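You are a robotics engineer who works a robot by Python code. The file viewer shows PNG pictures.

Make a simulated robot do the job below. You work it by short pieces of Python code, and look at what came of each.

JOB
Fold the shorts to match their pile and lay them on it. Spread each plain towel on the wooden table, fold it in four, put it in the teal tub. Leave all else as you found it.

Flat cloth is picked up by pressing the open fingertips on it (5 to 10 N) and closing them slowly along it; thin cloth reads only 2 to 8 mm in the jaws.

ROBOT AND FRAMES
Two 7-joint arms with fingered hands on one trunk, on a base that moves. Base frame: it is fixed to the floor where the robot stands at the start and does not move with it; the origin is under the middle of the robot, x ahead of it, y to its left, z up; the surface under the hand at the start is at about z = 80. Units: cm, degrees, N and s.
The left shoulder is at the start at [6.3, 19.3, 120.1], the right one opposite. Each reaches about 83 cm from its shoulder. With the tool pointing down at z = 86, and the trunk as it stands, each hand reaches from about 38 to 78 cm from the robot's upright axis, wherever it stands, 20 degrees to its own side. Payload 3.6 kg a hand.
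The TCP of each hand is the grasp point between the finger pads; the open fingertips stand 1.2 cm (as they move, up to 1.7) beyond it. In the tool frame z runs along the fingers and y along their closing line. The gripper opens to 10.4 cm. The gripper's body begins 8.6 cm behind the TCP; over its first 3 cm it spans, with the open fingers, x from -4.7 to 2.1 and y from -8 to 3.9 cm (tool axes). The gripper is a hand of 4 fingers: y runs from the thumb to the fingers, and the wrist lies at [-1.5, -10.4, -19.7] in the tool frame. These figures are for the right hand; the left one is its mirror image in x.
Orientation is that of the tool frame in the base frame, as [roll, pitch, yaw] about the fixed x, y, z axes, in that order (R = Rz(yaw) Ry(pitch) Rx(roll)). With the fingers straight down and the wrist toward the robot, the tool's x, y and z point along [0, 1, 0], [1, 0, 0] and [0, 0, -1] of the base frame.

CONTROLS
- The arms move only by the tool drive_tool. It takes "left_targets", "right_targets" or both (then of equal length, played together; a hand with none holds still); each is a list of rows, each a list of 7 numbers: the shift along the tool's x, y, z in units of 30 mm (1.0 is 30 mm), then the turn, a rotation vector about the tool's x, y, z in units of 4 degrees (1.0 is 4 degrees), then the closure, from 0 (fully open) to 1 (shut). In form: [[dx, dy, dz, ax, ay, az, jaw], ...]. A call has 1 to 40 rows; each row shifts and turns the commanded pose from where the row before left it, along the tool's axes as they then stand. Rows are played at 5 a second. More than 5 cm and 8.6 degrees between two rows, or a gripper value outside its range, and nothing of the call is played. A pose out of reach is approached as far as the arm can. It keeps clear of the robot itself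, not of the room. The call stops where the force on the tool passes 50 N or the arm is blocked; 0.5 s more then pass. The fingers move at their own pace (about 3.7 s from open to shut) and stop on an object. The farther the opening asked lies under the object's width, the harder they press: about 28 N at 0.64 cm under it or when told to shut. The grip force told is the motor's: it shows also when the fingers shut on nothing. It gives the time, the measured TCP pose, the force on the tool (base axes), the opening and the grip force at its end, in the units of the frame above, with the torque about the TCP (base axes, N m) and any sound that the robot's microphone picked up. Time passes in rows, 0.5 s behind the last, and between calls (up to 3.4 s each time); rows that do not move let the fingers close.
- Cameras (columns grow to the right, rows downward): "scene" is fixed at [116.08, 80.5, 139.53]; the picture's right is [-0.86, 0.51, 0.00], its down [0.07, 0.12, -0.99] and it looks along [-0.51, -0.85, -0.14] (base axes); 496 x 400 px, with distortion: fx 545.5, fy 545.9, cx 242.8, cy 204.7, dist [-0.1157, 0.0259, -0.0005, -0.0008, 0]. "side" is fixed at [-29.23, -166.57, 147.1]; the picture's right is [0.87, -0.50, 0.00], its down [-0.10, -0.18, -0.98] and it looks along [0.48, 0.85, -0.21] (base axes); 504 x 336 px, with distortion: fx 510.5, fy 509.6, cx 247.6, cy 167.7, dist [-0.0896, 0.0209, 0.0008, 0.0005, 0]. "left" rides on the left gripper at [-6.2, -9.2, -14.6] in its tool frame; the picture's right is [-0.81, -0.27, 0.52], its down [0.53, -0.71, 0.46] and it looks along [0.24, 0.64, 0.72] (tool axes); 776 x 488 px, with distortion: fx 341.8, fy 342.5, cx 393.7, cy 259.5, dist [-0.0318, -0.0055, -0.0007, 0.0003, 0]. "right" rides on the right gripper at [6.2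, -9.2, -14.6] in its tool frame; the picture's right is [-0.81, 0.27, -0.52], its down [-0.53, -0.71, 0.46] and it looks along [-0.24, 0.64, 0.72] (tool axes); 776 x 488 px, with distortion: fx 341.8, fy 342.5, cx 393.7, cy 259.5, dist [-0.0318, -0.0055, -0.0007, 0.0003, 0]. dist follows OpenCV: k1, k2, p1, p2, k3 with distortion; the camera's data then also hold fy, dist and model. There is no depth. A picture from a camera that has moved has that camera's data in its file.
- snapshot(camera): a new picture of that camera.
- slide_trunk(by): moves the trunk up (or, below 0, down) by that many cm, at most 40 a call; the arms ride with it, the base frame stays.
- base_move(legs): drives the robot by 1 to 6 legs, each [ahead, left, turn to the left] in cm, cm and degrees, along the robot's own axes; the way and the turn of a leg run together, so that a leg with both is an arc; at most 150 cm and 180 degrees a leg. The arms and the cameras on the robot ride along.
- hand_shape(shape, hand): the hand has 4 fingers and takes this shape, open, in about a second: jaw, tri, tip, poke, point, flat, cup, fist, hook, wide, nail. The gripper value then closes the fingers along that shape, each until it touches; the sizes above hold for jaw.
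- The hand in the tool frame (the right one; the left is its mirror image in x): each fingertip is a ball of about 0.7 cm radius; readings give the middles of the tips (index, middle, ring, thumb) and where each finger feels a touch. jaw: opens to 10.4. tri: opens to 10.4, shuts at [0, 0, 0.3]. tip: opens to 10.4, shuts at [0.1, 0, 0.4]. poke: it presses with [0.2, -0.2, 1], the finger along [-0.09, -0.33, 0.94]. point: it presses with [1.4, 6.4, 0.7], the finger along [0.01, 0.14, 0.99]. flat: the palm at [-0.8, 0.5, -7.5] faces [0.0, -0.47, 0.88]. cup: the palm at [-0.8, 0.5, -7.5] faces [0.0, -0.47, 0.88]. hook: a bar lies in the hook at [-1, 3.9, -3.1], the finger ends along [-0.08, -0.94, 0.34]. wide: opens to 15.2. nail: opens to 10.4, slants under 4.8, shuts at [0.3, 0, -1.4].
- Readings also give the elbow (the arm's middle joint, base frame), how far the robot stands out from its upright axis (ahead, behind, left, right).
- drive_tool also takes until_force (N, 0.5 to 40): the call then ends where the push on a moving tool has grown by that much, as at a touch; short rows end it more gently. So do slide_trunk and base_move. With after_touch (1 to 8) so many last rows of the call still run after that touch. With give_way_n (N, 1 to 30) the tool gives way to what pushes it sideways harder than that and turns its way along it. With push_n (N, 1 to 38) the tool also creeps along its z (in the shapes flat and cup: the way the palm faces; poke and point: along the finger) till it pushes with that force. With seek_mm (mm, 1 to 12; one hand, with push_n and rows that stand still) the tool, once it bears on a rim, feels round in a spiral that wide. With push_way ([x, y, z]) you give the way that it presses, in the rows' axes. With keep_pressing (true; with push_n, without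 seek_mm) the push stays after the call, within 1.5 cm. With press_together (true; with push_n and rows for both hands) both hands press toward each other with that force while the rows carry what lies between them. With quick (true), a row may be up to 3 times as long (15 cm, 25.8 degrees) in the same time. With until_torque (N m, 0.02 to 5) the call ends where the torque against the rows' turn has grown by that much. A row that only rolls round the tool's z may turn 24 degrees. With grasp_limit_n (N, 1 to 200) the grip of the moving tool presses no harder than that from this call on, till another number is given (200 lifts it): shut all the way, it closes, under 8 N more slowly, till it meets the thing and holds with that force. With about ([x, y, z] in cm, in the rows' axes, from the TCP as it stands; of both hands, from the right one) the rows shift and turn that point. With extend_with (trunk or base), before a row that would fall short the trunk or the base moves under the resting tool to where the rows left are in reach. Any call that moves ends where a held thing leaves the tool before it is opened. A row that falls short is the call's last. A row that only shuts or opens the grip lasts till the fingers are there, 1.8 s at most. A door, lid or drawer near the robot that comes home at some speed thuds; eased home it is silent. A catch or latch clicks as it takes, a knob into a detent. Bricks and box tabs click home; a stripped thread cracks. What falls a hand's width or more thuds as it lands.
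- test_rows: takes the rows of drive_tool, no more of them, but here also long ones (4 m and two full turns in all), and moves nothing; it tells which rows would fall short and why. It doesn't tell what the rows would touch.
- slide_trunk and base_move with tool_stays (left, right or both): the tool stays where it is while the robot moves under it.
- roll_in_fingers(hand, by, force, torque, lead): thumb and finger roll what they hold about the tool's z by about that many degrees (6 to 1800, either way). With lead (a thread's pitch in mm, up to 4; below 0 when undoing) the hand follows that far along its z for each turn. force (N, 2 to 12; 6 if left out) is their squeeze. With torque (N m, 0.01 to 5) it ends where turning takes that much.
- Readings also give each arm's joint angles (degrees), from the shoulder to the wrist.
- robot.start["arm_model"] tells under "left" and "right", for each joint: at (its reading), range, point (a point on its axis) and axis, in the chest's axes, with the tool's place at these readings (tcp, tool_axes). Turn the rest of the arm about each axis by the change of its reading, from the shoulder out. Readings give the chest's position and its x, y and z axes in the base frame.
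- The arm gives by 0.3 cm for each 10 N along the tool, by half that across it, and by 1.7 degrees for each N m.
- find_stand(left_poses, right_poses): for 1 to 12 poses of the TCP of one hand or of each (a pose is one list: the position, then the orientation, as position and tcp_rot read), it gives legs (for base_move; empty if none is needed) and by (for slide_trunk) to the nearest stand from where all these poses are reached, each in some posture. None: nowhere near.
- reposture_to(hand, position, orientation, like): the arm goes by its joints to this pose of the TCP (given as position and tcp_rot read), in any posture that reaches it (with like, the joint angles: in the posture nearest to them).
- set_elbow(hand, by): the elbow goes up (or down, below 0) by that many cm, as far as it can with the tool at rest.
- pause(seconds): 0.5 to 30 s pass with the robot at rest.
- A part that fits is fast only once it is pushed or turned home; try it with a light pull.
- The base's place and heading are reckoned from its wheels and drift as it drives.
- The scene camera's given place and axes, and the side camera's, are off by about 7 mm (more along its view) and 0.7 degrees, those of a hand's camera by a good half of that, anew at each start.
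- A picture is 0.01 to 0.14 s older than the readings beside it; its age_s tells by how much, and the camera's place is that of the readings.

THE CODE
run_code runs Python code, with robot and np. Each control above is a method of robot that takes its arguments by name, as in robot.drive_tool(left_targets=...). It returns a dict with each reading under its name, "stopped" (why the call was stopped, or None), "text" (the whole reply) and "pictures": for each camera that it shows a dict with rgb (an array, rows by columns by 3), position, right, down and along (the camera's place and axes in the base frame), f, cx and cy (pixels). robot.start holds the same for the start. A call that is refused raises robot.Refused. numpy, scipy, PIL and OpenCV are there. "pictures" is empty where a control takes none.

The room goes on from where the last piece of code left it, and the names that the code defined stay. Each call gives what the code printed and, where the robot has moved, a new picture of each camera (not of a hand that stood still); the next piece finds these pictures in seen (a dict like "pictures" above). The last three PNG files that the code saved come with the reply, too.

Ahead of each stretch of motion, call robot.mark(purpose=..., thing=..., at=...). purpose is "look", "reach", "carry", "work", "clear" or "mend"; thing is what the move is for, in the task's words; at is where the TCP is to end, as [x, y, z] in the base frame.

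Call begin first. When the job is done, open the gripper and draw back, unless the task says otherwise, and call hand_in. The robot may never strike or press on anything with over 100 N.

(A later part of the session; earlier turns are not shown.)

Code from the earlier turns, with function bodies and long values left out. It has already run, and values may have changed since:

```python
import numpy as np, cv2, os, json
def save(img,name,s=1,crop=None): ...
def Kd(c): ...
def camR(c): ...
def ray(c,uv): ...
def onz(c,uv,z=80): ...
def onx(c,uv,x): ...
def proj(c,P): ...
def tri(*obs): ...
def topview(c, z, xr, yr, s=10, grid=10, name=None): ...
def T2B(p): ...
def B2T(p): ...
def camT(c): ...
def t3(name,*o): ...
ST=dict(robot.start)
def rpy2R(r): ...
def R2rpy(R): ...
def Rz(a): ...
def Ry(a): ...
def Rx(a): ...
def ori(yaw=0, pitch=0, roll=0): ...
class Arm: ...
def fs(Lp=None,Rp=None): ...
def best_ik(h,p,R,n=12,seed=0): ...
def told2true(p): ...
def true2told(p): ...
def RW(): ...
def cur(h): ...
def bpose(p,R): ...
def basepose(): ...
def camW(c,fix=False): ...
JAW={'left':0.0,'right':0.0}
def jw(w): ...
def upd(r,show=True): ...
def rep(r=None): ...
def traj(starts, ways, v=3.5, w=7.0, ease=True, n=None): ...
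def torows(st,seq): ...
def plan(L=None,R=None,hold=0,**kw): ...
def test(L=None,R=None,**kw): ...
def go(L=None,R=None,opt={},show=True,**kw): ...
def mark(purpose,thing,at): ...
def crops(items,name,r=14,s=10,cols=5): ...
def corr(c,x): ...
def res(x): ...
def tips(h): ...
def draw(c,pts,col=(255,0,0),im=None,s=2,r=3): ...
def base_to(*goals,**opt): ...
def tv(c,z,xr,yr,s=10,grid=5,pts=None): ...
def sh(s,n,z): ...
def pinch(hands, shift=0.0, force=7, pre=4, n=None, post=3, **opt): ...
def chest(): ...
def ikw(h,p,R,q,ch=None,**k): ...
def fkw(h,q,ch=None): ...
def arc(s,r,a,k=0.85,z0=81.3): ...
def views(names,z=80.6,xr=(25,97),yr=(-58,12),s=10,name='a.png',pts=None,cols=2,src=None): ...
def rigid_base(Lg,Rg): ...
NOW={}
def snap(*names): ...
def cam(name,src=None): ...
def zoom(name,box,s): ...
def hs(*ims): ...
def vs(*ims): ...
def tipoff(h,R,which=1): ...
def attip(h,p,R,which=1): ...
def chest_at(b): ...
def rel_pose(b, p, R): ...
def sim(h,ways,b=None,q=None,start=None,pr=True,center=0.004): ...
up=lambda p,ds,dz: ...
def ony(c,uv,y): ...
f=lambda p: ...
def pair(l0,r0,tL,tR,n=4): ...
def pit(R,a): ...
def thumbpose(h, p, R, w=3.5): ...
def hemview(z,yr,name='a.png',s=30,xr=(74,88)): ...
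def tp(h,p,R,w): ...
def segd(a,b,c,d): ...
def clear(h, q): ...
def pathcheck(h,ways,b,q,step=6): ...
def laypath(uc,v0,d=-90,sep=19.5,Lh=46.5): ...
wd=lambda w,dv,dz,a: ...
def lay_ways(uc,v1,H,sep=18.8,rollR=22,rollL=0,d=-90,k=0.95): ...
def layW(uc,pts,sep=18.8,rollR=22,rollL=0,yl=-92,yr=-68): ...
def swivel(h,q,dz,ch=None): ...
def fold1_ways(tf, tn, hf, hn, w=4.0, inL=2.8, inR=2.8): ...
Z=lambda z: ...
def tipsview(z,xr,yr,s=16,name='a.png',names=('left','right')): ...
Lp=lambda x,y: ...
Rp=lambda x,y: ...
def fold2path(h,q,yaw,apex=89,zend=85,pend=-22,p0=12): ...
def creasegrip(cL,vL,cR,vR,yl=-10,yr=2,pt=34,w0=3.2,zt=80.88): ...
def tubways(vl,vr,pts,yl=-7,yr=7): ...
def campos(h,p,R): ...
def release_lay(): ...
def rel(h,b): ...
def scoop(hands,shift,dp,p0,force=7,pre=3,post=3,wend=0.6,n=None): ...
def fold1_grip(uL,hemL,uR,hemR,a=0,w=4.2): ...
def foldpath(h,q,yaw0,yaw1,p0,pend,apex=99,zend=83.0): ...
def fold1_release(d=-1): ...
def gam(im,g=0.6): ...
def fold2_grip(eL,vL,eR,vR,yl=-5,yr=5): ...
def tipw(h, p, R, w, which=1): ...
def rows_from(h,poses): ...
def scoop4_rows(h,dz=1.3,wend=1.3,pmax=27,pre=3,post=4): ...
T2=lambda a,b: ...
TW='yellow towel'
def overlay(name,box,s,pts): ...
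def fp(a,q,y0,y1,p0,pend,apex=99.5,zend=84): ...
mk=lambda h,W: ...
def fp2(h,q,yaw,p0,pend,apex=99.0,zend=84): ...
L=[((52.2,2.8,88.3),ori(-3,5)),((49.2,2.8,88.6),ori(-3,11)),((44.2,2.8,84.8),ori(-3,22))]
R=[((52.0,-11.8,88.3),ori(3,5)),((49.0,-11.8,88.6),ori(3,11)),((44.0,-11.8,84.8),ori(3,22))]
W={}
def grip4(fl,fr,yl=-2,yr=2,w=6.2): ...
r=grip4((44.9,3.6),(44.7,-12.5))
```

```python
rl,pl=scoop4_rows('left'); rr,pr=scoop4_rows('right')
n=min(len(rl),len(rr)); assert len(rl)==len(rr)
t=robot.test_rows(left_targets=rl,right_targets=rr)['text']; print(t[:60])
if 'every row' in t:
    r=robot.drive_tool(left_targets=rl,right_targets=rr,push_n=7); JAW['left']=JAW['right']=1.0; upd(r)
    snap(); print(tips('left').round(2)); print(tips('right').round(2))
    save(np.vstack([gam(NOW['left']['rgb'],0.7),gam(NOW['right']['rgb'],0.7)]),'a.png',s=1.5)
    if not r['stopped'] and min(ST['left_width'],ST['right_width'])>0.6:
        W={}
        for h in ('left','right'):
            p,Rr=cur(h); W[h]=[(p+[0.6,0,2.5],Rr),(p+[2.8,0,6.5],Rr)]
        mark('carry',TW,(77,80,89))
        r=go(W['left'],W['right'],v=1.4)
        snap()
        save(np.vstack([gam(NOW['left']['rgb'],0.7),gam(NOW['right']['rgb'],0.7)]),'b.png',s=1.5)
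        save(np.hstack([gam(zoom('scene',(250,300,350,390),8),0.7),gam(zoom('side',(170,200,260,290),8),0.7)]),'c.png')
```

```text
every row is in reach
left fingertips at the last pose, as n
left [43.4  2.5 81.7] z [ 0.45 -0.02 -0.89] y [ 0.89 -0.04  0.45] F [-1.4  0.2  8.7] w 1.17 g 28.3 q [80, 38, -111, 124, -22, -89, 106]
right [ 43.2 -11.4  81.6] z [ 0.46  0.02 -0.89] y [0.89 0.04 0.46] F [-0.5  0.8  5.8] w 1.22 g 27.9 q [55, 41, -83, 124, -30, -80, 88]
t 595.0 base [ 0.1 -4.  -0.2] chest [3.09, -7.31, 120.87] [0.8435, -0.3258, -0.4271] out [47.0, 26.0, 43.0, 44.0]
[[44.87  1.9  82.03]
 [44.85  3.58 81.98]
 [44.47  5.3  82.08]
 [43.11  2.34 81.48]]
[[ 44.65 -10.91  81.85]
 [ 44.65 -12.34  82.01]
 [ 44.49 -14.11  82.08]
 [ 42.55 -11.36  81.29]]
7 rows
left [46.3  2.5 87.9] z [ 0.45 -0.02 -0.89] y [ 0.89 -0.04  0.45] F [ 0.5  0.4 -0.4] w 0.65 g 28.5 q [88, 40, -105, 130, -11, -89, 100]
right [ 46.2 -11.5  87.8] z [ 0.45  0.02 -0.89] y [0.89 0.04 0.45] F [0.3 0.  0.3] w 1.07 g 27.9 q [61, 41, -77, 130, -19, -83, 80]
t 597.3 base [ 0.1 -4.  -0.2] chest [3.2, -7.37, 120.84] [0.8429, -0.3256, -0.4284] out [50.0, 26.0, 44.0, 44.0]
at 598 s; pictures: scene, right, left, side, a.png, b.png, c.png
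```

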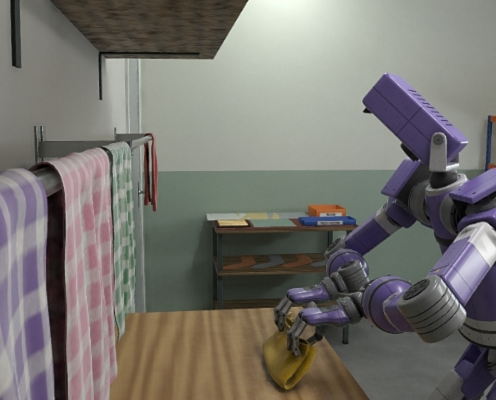

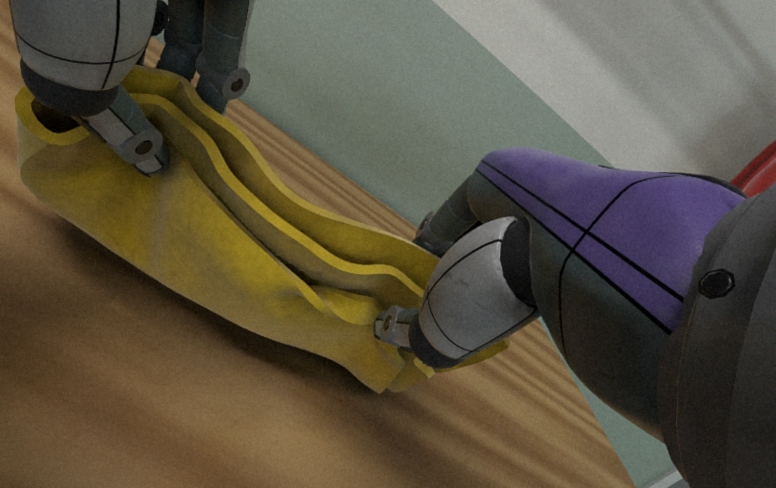

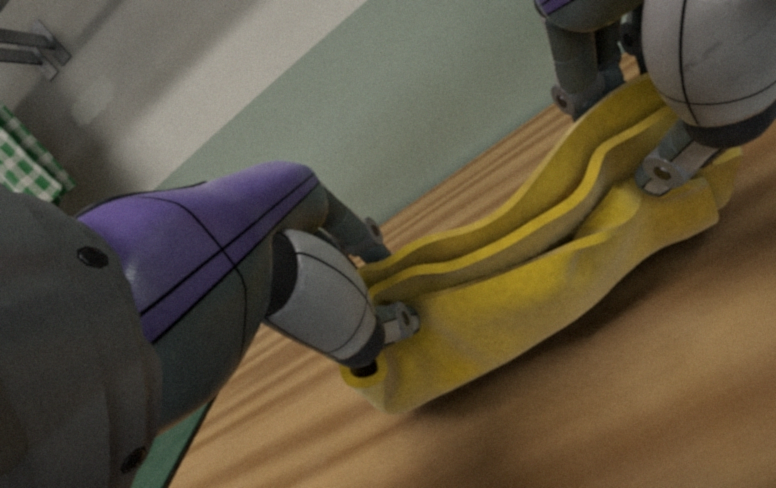

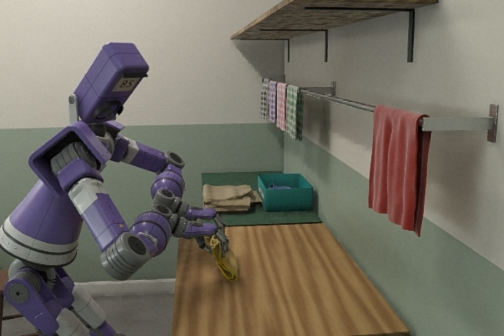

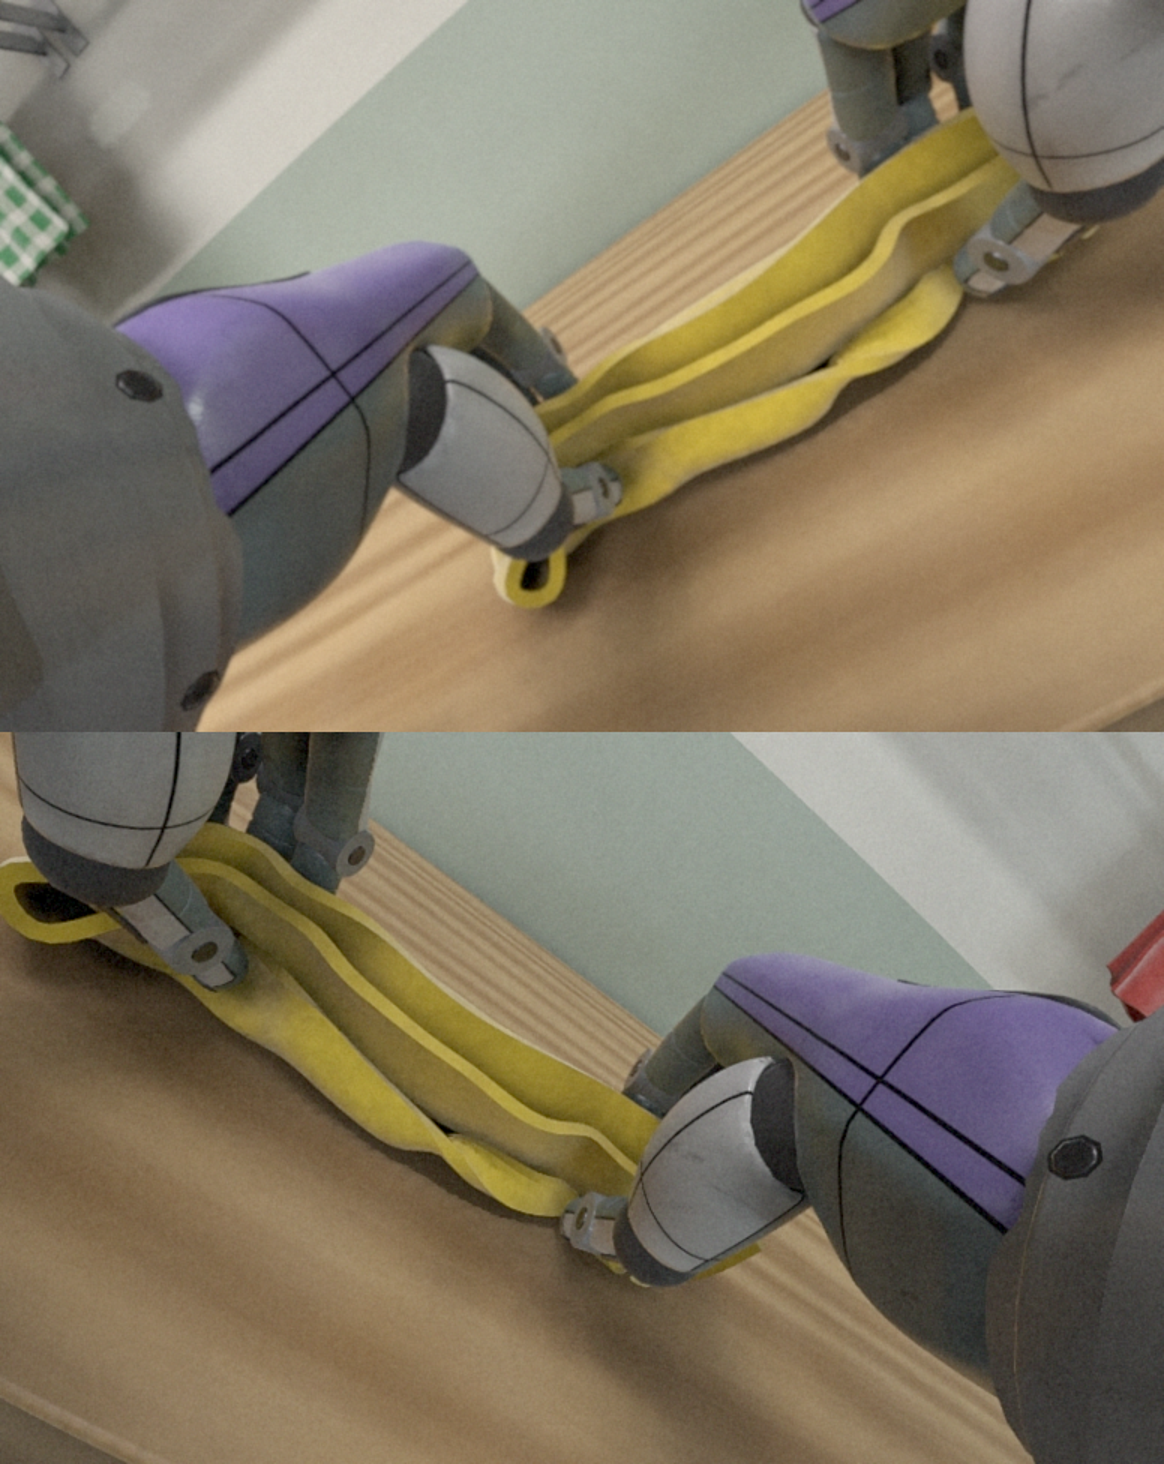

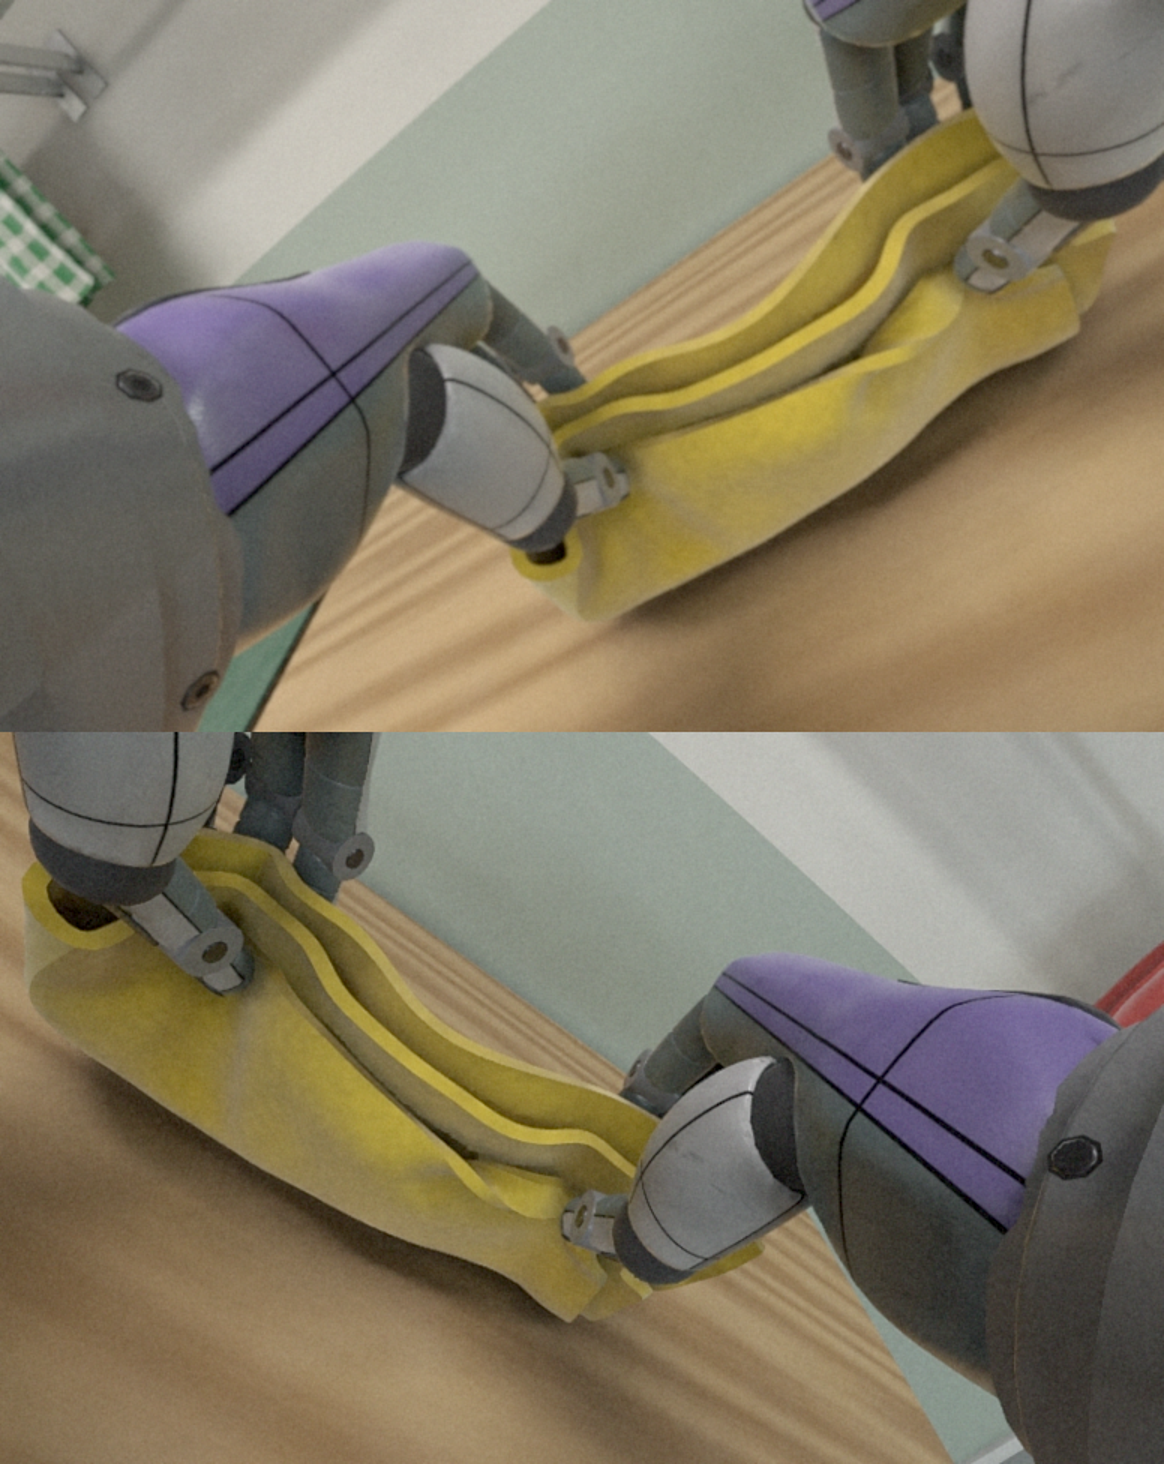

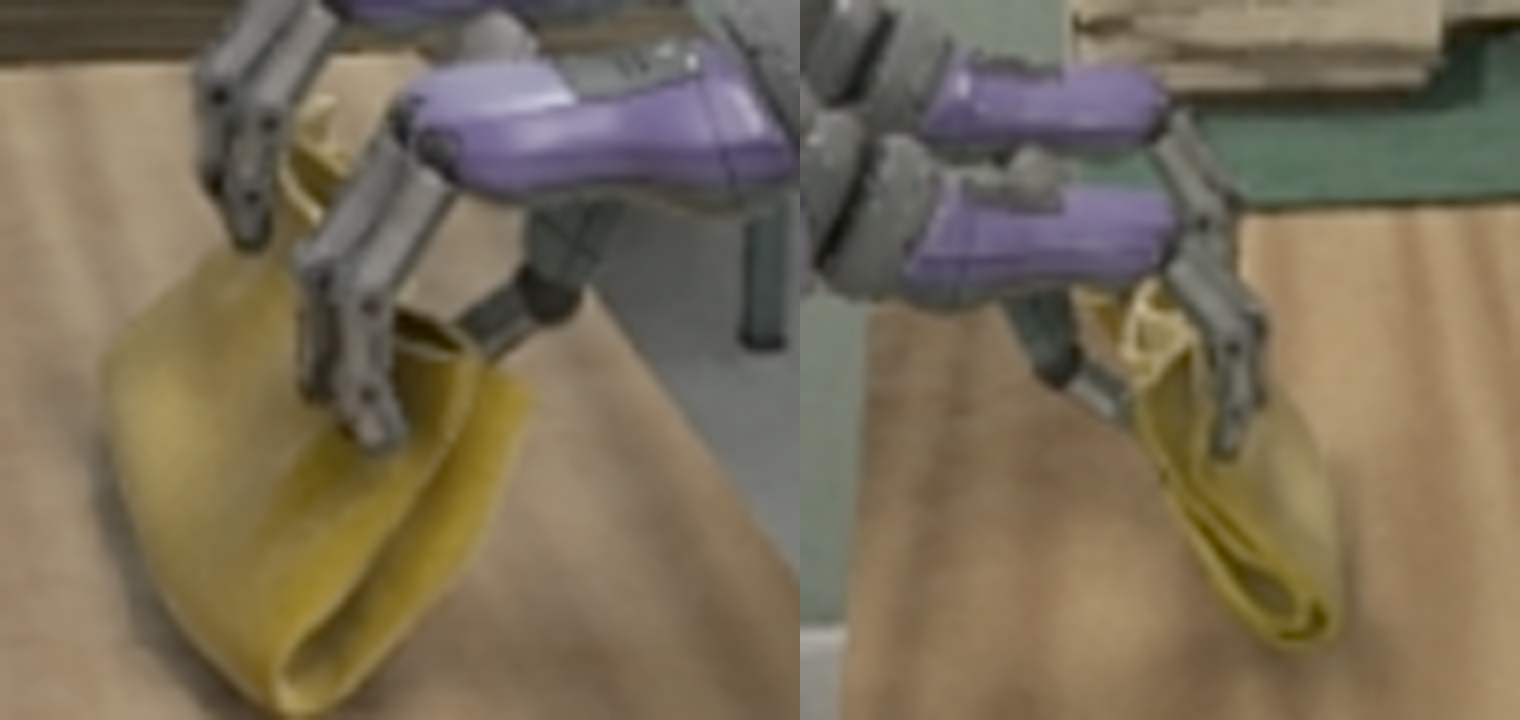

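```python
def lift_carry():
    pL,_=cur('left'); pR,_=cur('right'); u,v,hd=basepose(); sep=pL[1]-pR[1]+0.2; c0=(pL[1]+pR[1])/2
    L=[(pL+[3,0.5,5.5],ori(-2,28)),((u+51.8,(c0+v+11.4)/2+3+sep/2,101),ori(-3,35)),((u+54,v+11.4+sep/2,105),ori(-3,40))]
    R=[(pR+[3,0.4,5.5],ori(3,28)),((u+51.8,(c0+v+11.4)/2+3-sep/2,101),ori(4,35)),((u+54,v+11.4-sep/2,105),ori(4,40))]
    r=test(L,R,v=2.4)
    if 'every row' in r['text']: r=go(L,R,v=2.4)
    return r
r=lift_carry()
snap(); save(np.vstack([gam(NOW['left']['rgb'],0.7),gam(NOW['right']['rgb'],0.7)]),'a.png',s=1.5)
```

```text
12 rows: every row is in reach
left fingertips at the last pose, as now bent (base frame): [[56.9, -8.8, 105.6], [57.2, -6.7, 105.4], [57.5, -5.1, 105.4], [55.5, -7.7, 104.8]]
right fingertips at the last pose, as now bent (base frame): [[52.5, -20.7, 105.5], [51.9, -22.1, 105.6], [51.1, -23.7, 105.6], [50.6, -20.5, 104.4]]
12 rows
left [ 54.   14.5 105.1] z [ 0.64 -0.03 -0.76] y [ 0.76 -0.04  0.65] F [ 0.3  0.3 -0.7] w 0.59 g 28.2 q [105, 68, -94, 137, -2, -66, 91]
right [ 54.2   0.3 104.9] z [ 0.64  0.04 -0.77] y [0.77 0.05 0.64] F [0.3 0.1 0.2] w 0.95 g 28.0 q [83, 17, -72, 120, -12, -95, 70]
t 604.3 base [ 0.1 -4.  -0.2] chest [3.18, -7.36, 120.94] [0.8436, -0.3258, -0.4268] out [57.0, 26.0, 53.0, 32.0]
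at 605 s; pictures: scene, right, left, side, a.png
```

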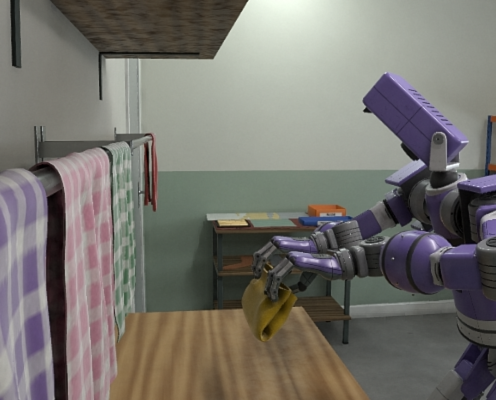

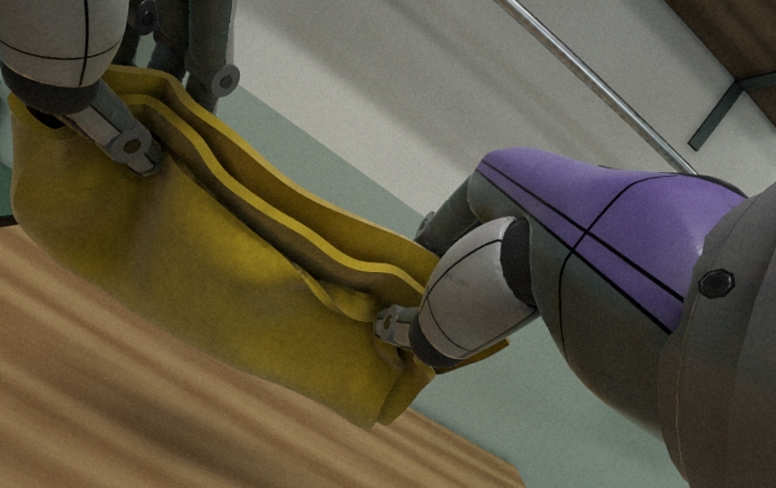

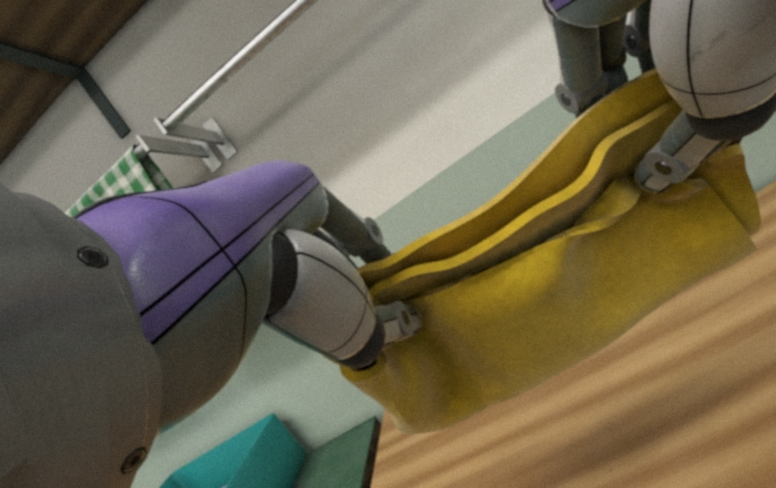

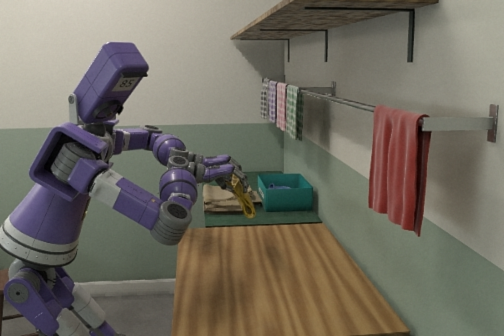

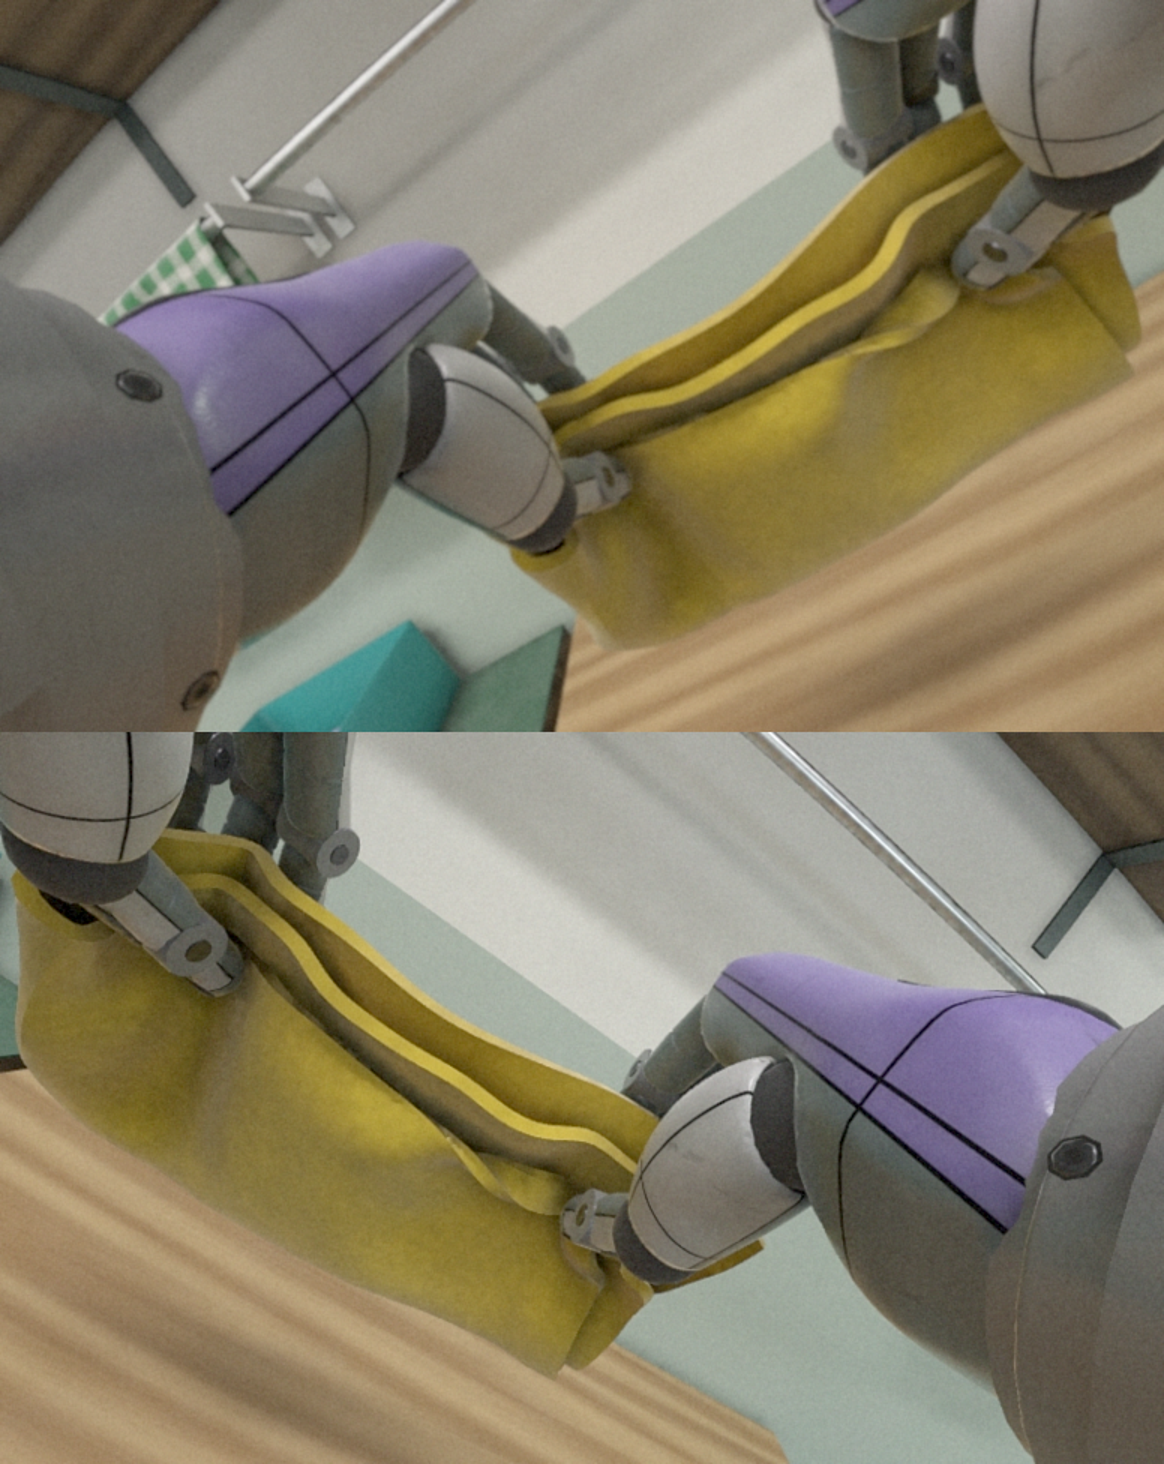

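```python
mark('carry',TW,(78,78,89))
r=base_to((8,54,0),(19.3,59.3,0))
snap()
save(np.vstack([gam(NOW['left']['rgb'],0.7),gam(NOW['right']['rgb'],0.7)]),'a.png',s=1.3)
views(('left','right'),z=92,xr=(62,96),yr=(50,92),s=16,name='b.png',pts=np.vstack([tips('left'),tips('right')]))
views(('left','right'),z=86,xr=(62,96),yr=(50,92),s=16,name='c.png',pts=np.vstack([tips('left'),tips('right')]))
```

```text
left [ 73.5  77.  105. ] z [ 0.64 -0.03 -0.76] y [ 0.76 -0.04  0.65] F [ 0.3  0.2 -0.1] w 0.59 g 28.0 q [105, 68, -94, 137, -2, -66, 91]
right [ 73.8  62.8 104.9] z [ 0.64  0.04 -0.77] y [0.77 0.05 0.64] F [0.3 0.3 0.4] w 0.95 g 27.7 q [83, 17, -72, 120, -12, -95, 70]
t 611.3 base [19.7 58.2 -0.4] chest [43.67, 44.28, 120.94] [0.8426, -0.3275, -0.4275] out [57.0, 26.0, 53.0, 32.0]
at 612 s; pictures: scene, right, left, side, a.png, b.png, c.png
```

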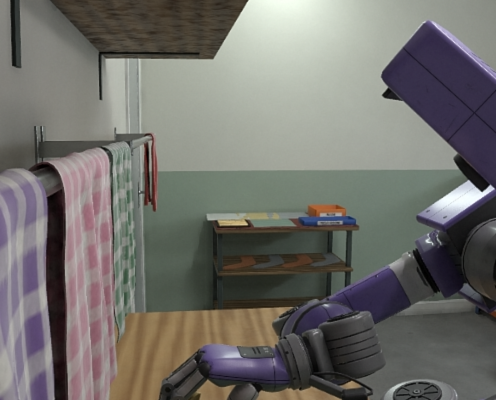

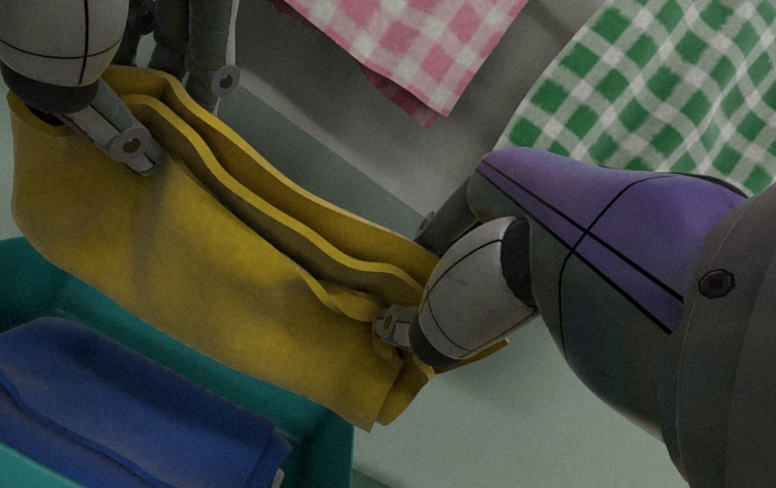

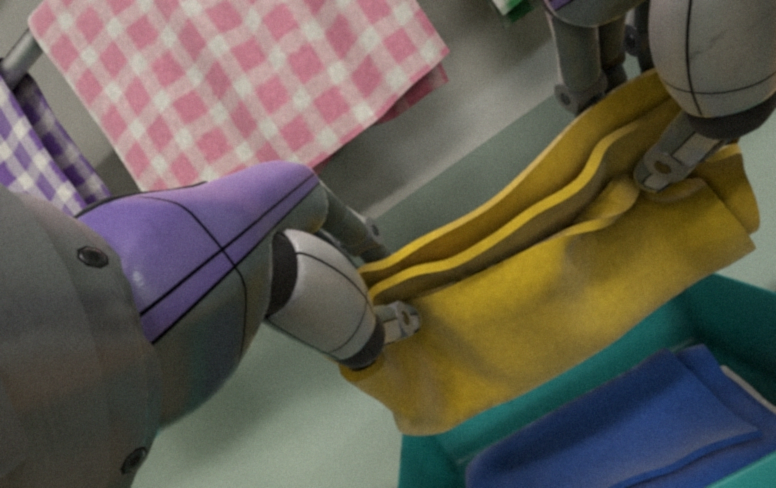

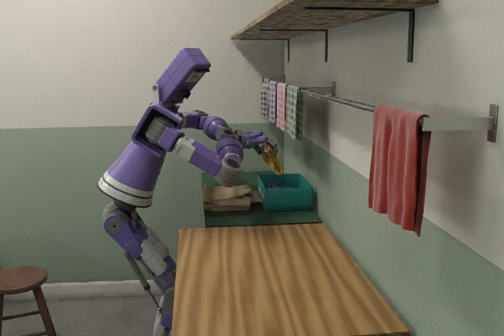

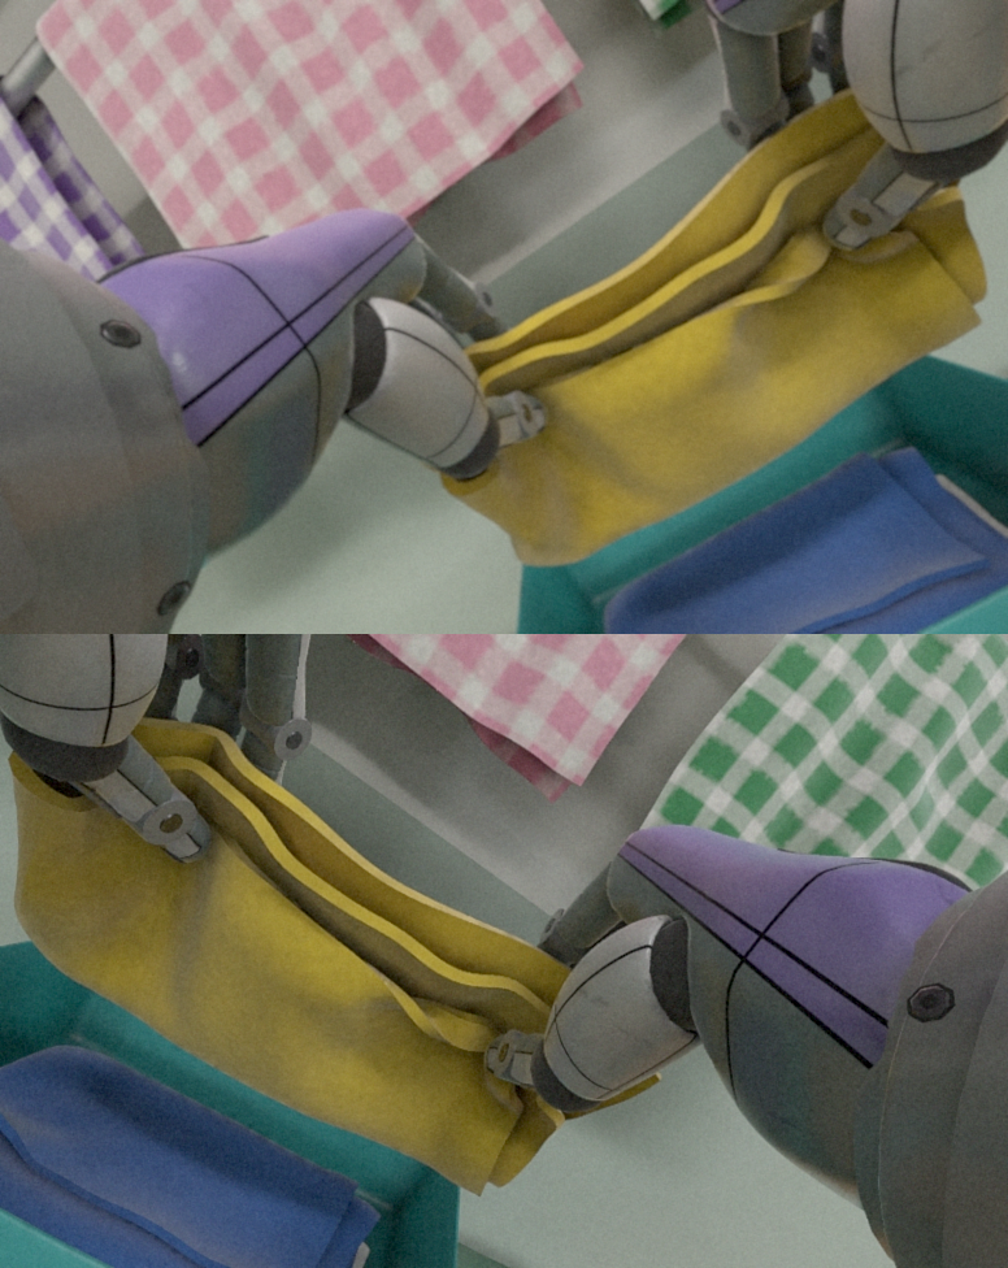

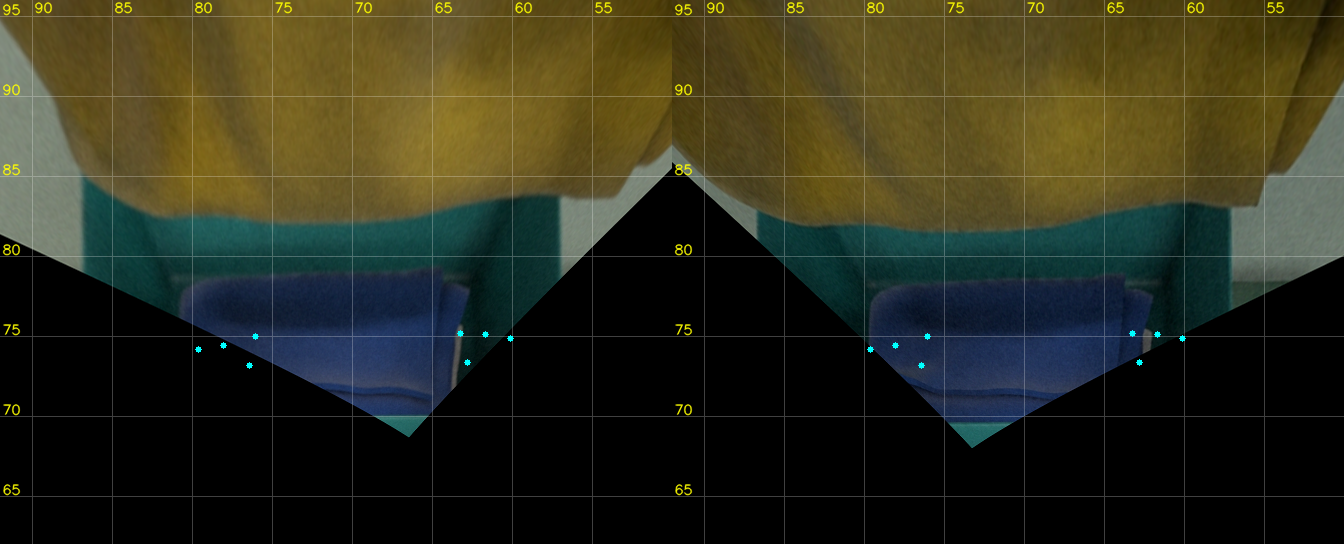

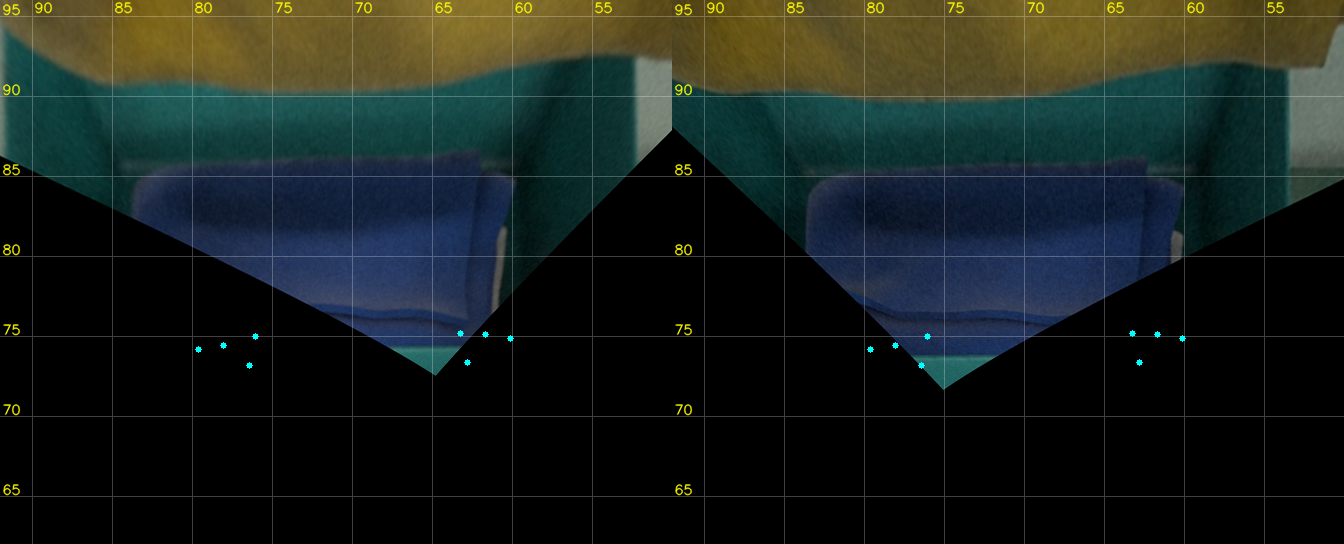

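```python
L,R=tubways(78.6,64.4,[(77.5,103.2,40),(81.8,99.3,36),(83.6,95.6,30),(83.2,93.1,26),(81.7,90.6,17),(79.7,88.7,8)],yl=-2,yr=4)
r=test(L,R,v=1.7,w=4)
if 'every row' in r['text']:
    mark('carry',TW,L[-1][0])
    r=go(L,R,v=1.7,w=4)
    snap()
    save(np.vstack([gam(NOW['left']['rgb'],0.7),gam(NOW['right']['rgb'],0.7)]),'a.png',s=1.3)
    views(('left','right'),z=87.5,xr=(64,96),yr=(52,92),s=17,name='b.png',pts=np.vstack([tips('left'),tips('right')]))
```

```text
17 rows: every row is in reach
left fingertips at the last pose, as now bent (base frame): [[103.6, 42.1, 88.5], [103.8, 44.1, 88.6], [104.2, 45.7, 88.7], [102.0, 43.1, 88.7]]
right fingertips at the last pose, as now bent (base frame): [[99.1, 30.1, 88.6], [98.6, 28.6, 88.5], [97.8, 27.2, 88.8], [97.0, 30.5, 88.6]]
17 rows
left [79.7 78.6 88.8] z [ 0.14 -0.   -0.99] y [ 0.99 -0.04  0.14] F [ 0.5 -0.7 -0.3] w 0.49 g 27.9 q [106, 52, -103, 101, 35, -49, 74]
right [79.6 64.4 88.8] z [ 0.14  0.01 -0.99] y [0.99 0.07 0.14] F [ 0.1  0.8 -0.1] w 0.75 g 28.1 q [81, 9, -68, 84, 15, -77, 62]
t 615.6 base [19.8 58.2 -0.4] chest [43.59, 44.28, 121.01] [0.8434, -0.3277, -0.4259] out [65.0, 26.0, 49.0, 28.0]
at 616 s; pictures: scene, right, left, side, a.png, b.png
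```

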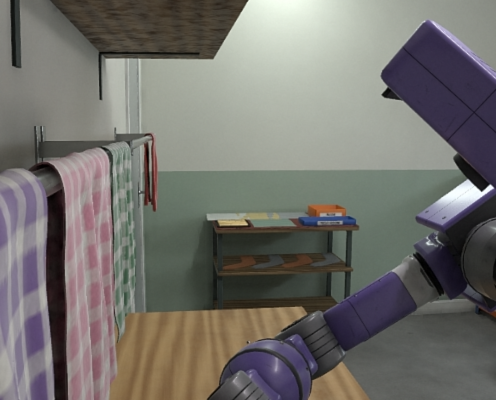

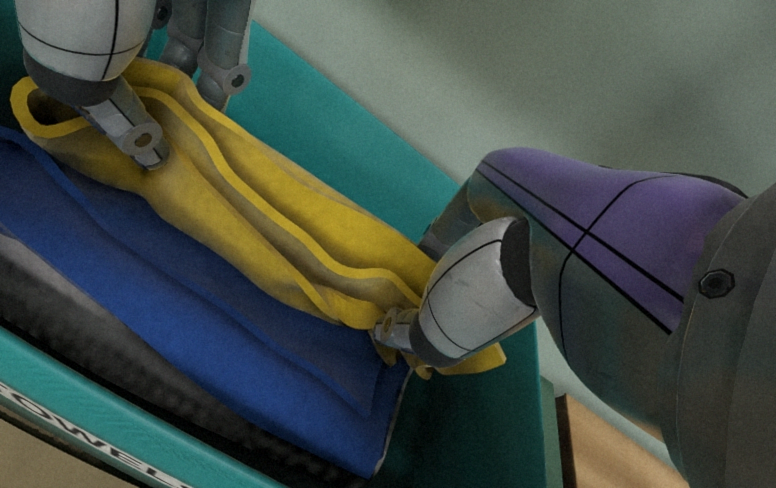

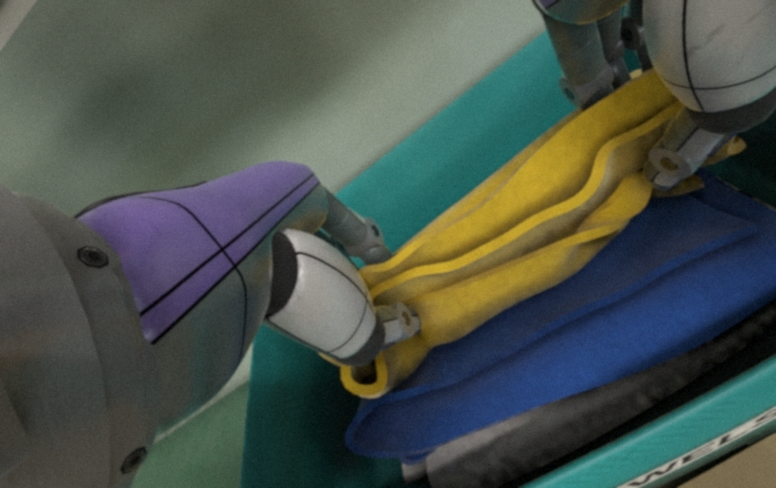

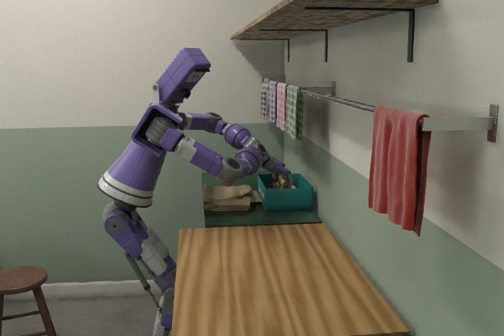

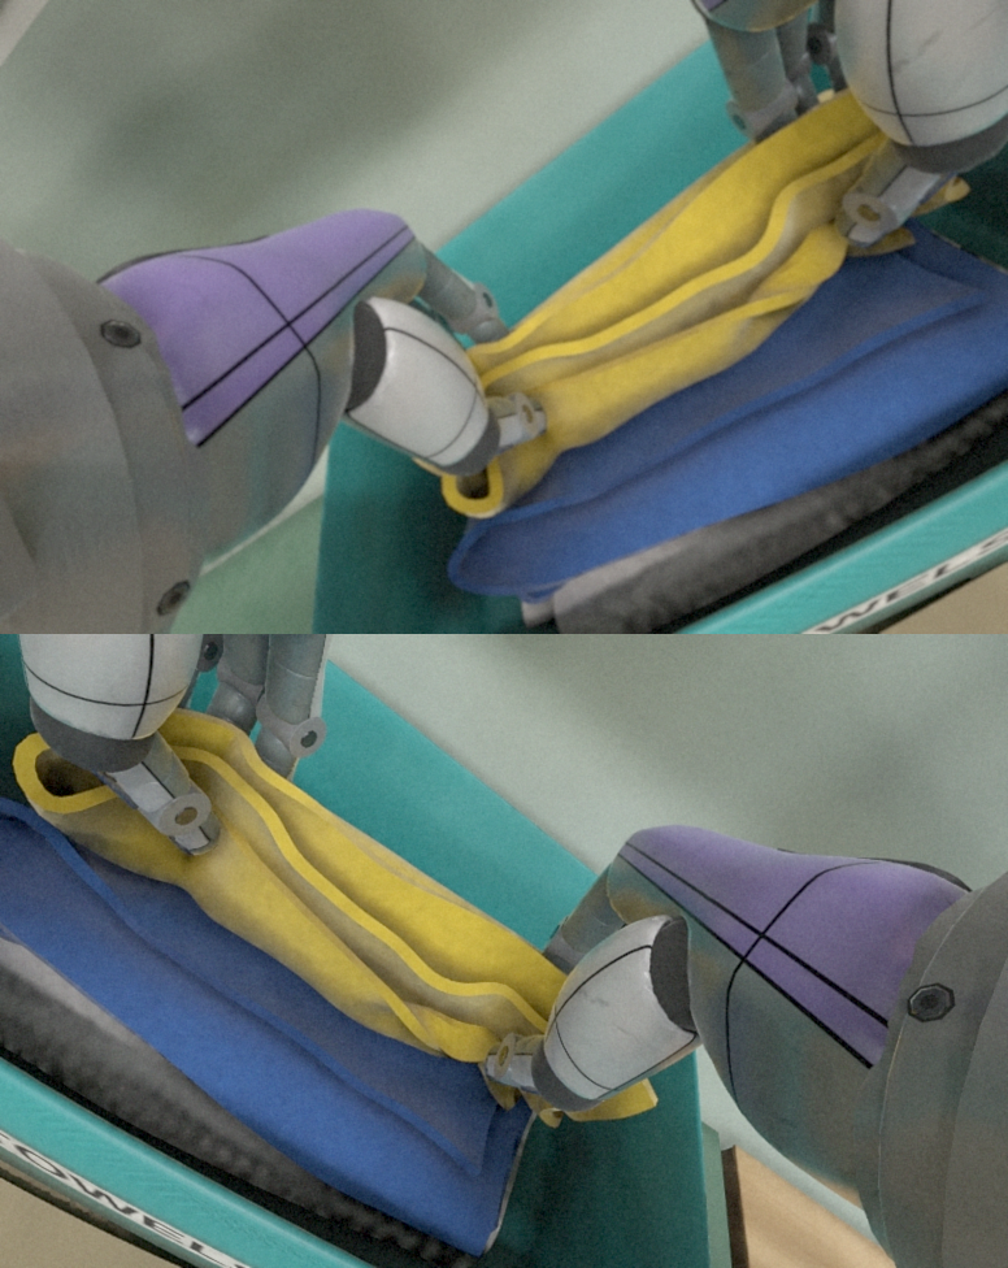

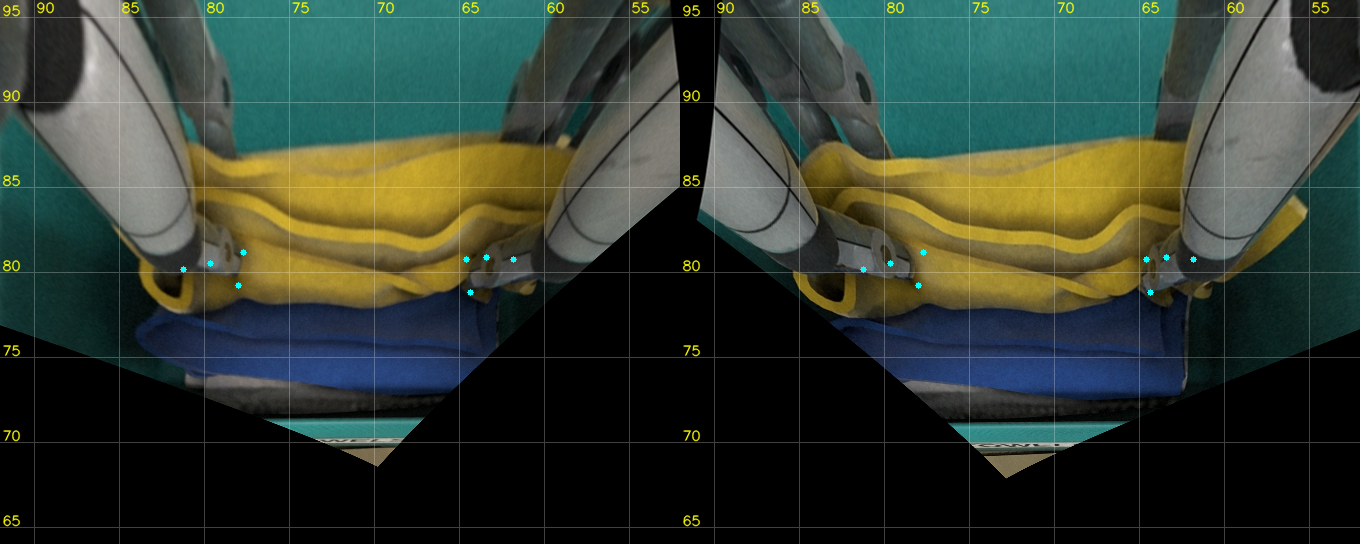

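```python
W={}
for h,y in (('left',-2),('right',4)):
    p,Rr=cur(h)
    W[h]=[(p+[-1.3,0,0.1],ori(y,6),jw(1.9)),(p+[-2.6,0,0.4],ori(y,1),jw(3.8)),(p+[-3.4,0,0.6],ori(y,-4),jw(4.8))]
r=test(W['left'],W['right'],n=10,ease=False,hold=1)
if 'every row' in r['text']:
    mark('clear',TW,W['left'][-1][0])
    r=go(W['left'],W['right'],n=10,ease=False,hold=1)
    snap(); print(tips('left').round(1)); print(tips('right').round(1))
    save(np.vstack([gam(NOW['left']['rgb'],0.7),gam(NOW['right']['rgb'],0.7)]),'a.png',s=1.3)
    views(('left','right'),z=87.5,xr=(64,96),yr=(52,92),s=17,name='b.png',pts=np.vstack([tips('left'),tips('right')]))
```

```text
11 rows: every row is in reach
left fingertips at the last pose, as now bent (base frame): [[100.4, 43.3, 88.8], [100.5, 45.4, 89.0], [100.9, 47.0, 89.3], [98.8, 44.3, 89.3]]
right fingertips at the last pose, as now bent (base frame): [[95.5, 31.2, 88.9], [95.2, 30.0, 89.0], [94.4, 28.6, 89.2], [93.5, 31.7, 89.2]]
11 rows
left [76.3 78.5 89.4] z [-0.07 -0.   -1.  ] y [ 1.   -0.04 -0.07] F [0.5 1.  0.1] w 4.67 g 0.0 q [112, 52, -105, 102, 54, -54, 63]
right [76.2 64.4 89.3] z [-0.07 -0.   -1.  ] y [ 1.    0.07 -0.07] F [ 0.1 -0.8 -0.2] w 4.73 g 0.1 q [83, 7, -66, 84, 27, -86, 59]
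t 618.3 base [19.8 58.2 -0.4] chest [43.6, 44.28, 120.95] [0.843, -0.3275, -0.4267] out [63.0, 26.0, 49.0, 28.0]
[[79.3 77.7 88.8]
 [79.3 79.6 88.8]
 [79.6 81.2 89.1]
 [73.1 78.6 89.3]]
[[79.2 65.2 88.7]
 [79.3 63.4 88.7]
 [79.6 61.8 89. ]
 [72.9 64.1 89.2]]
at 618 s; pictures: scene, right, left, side, a.png, b.png
```

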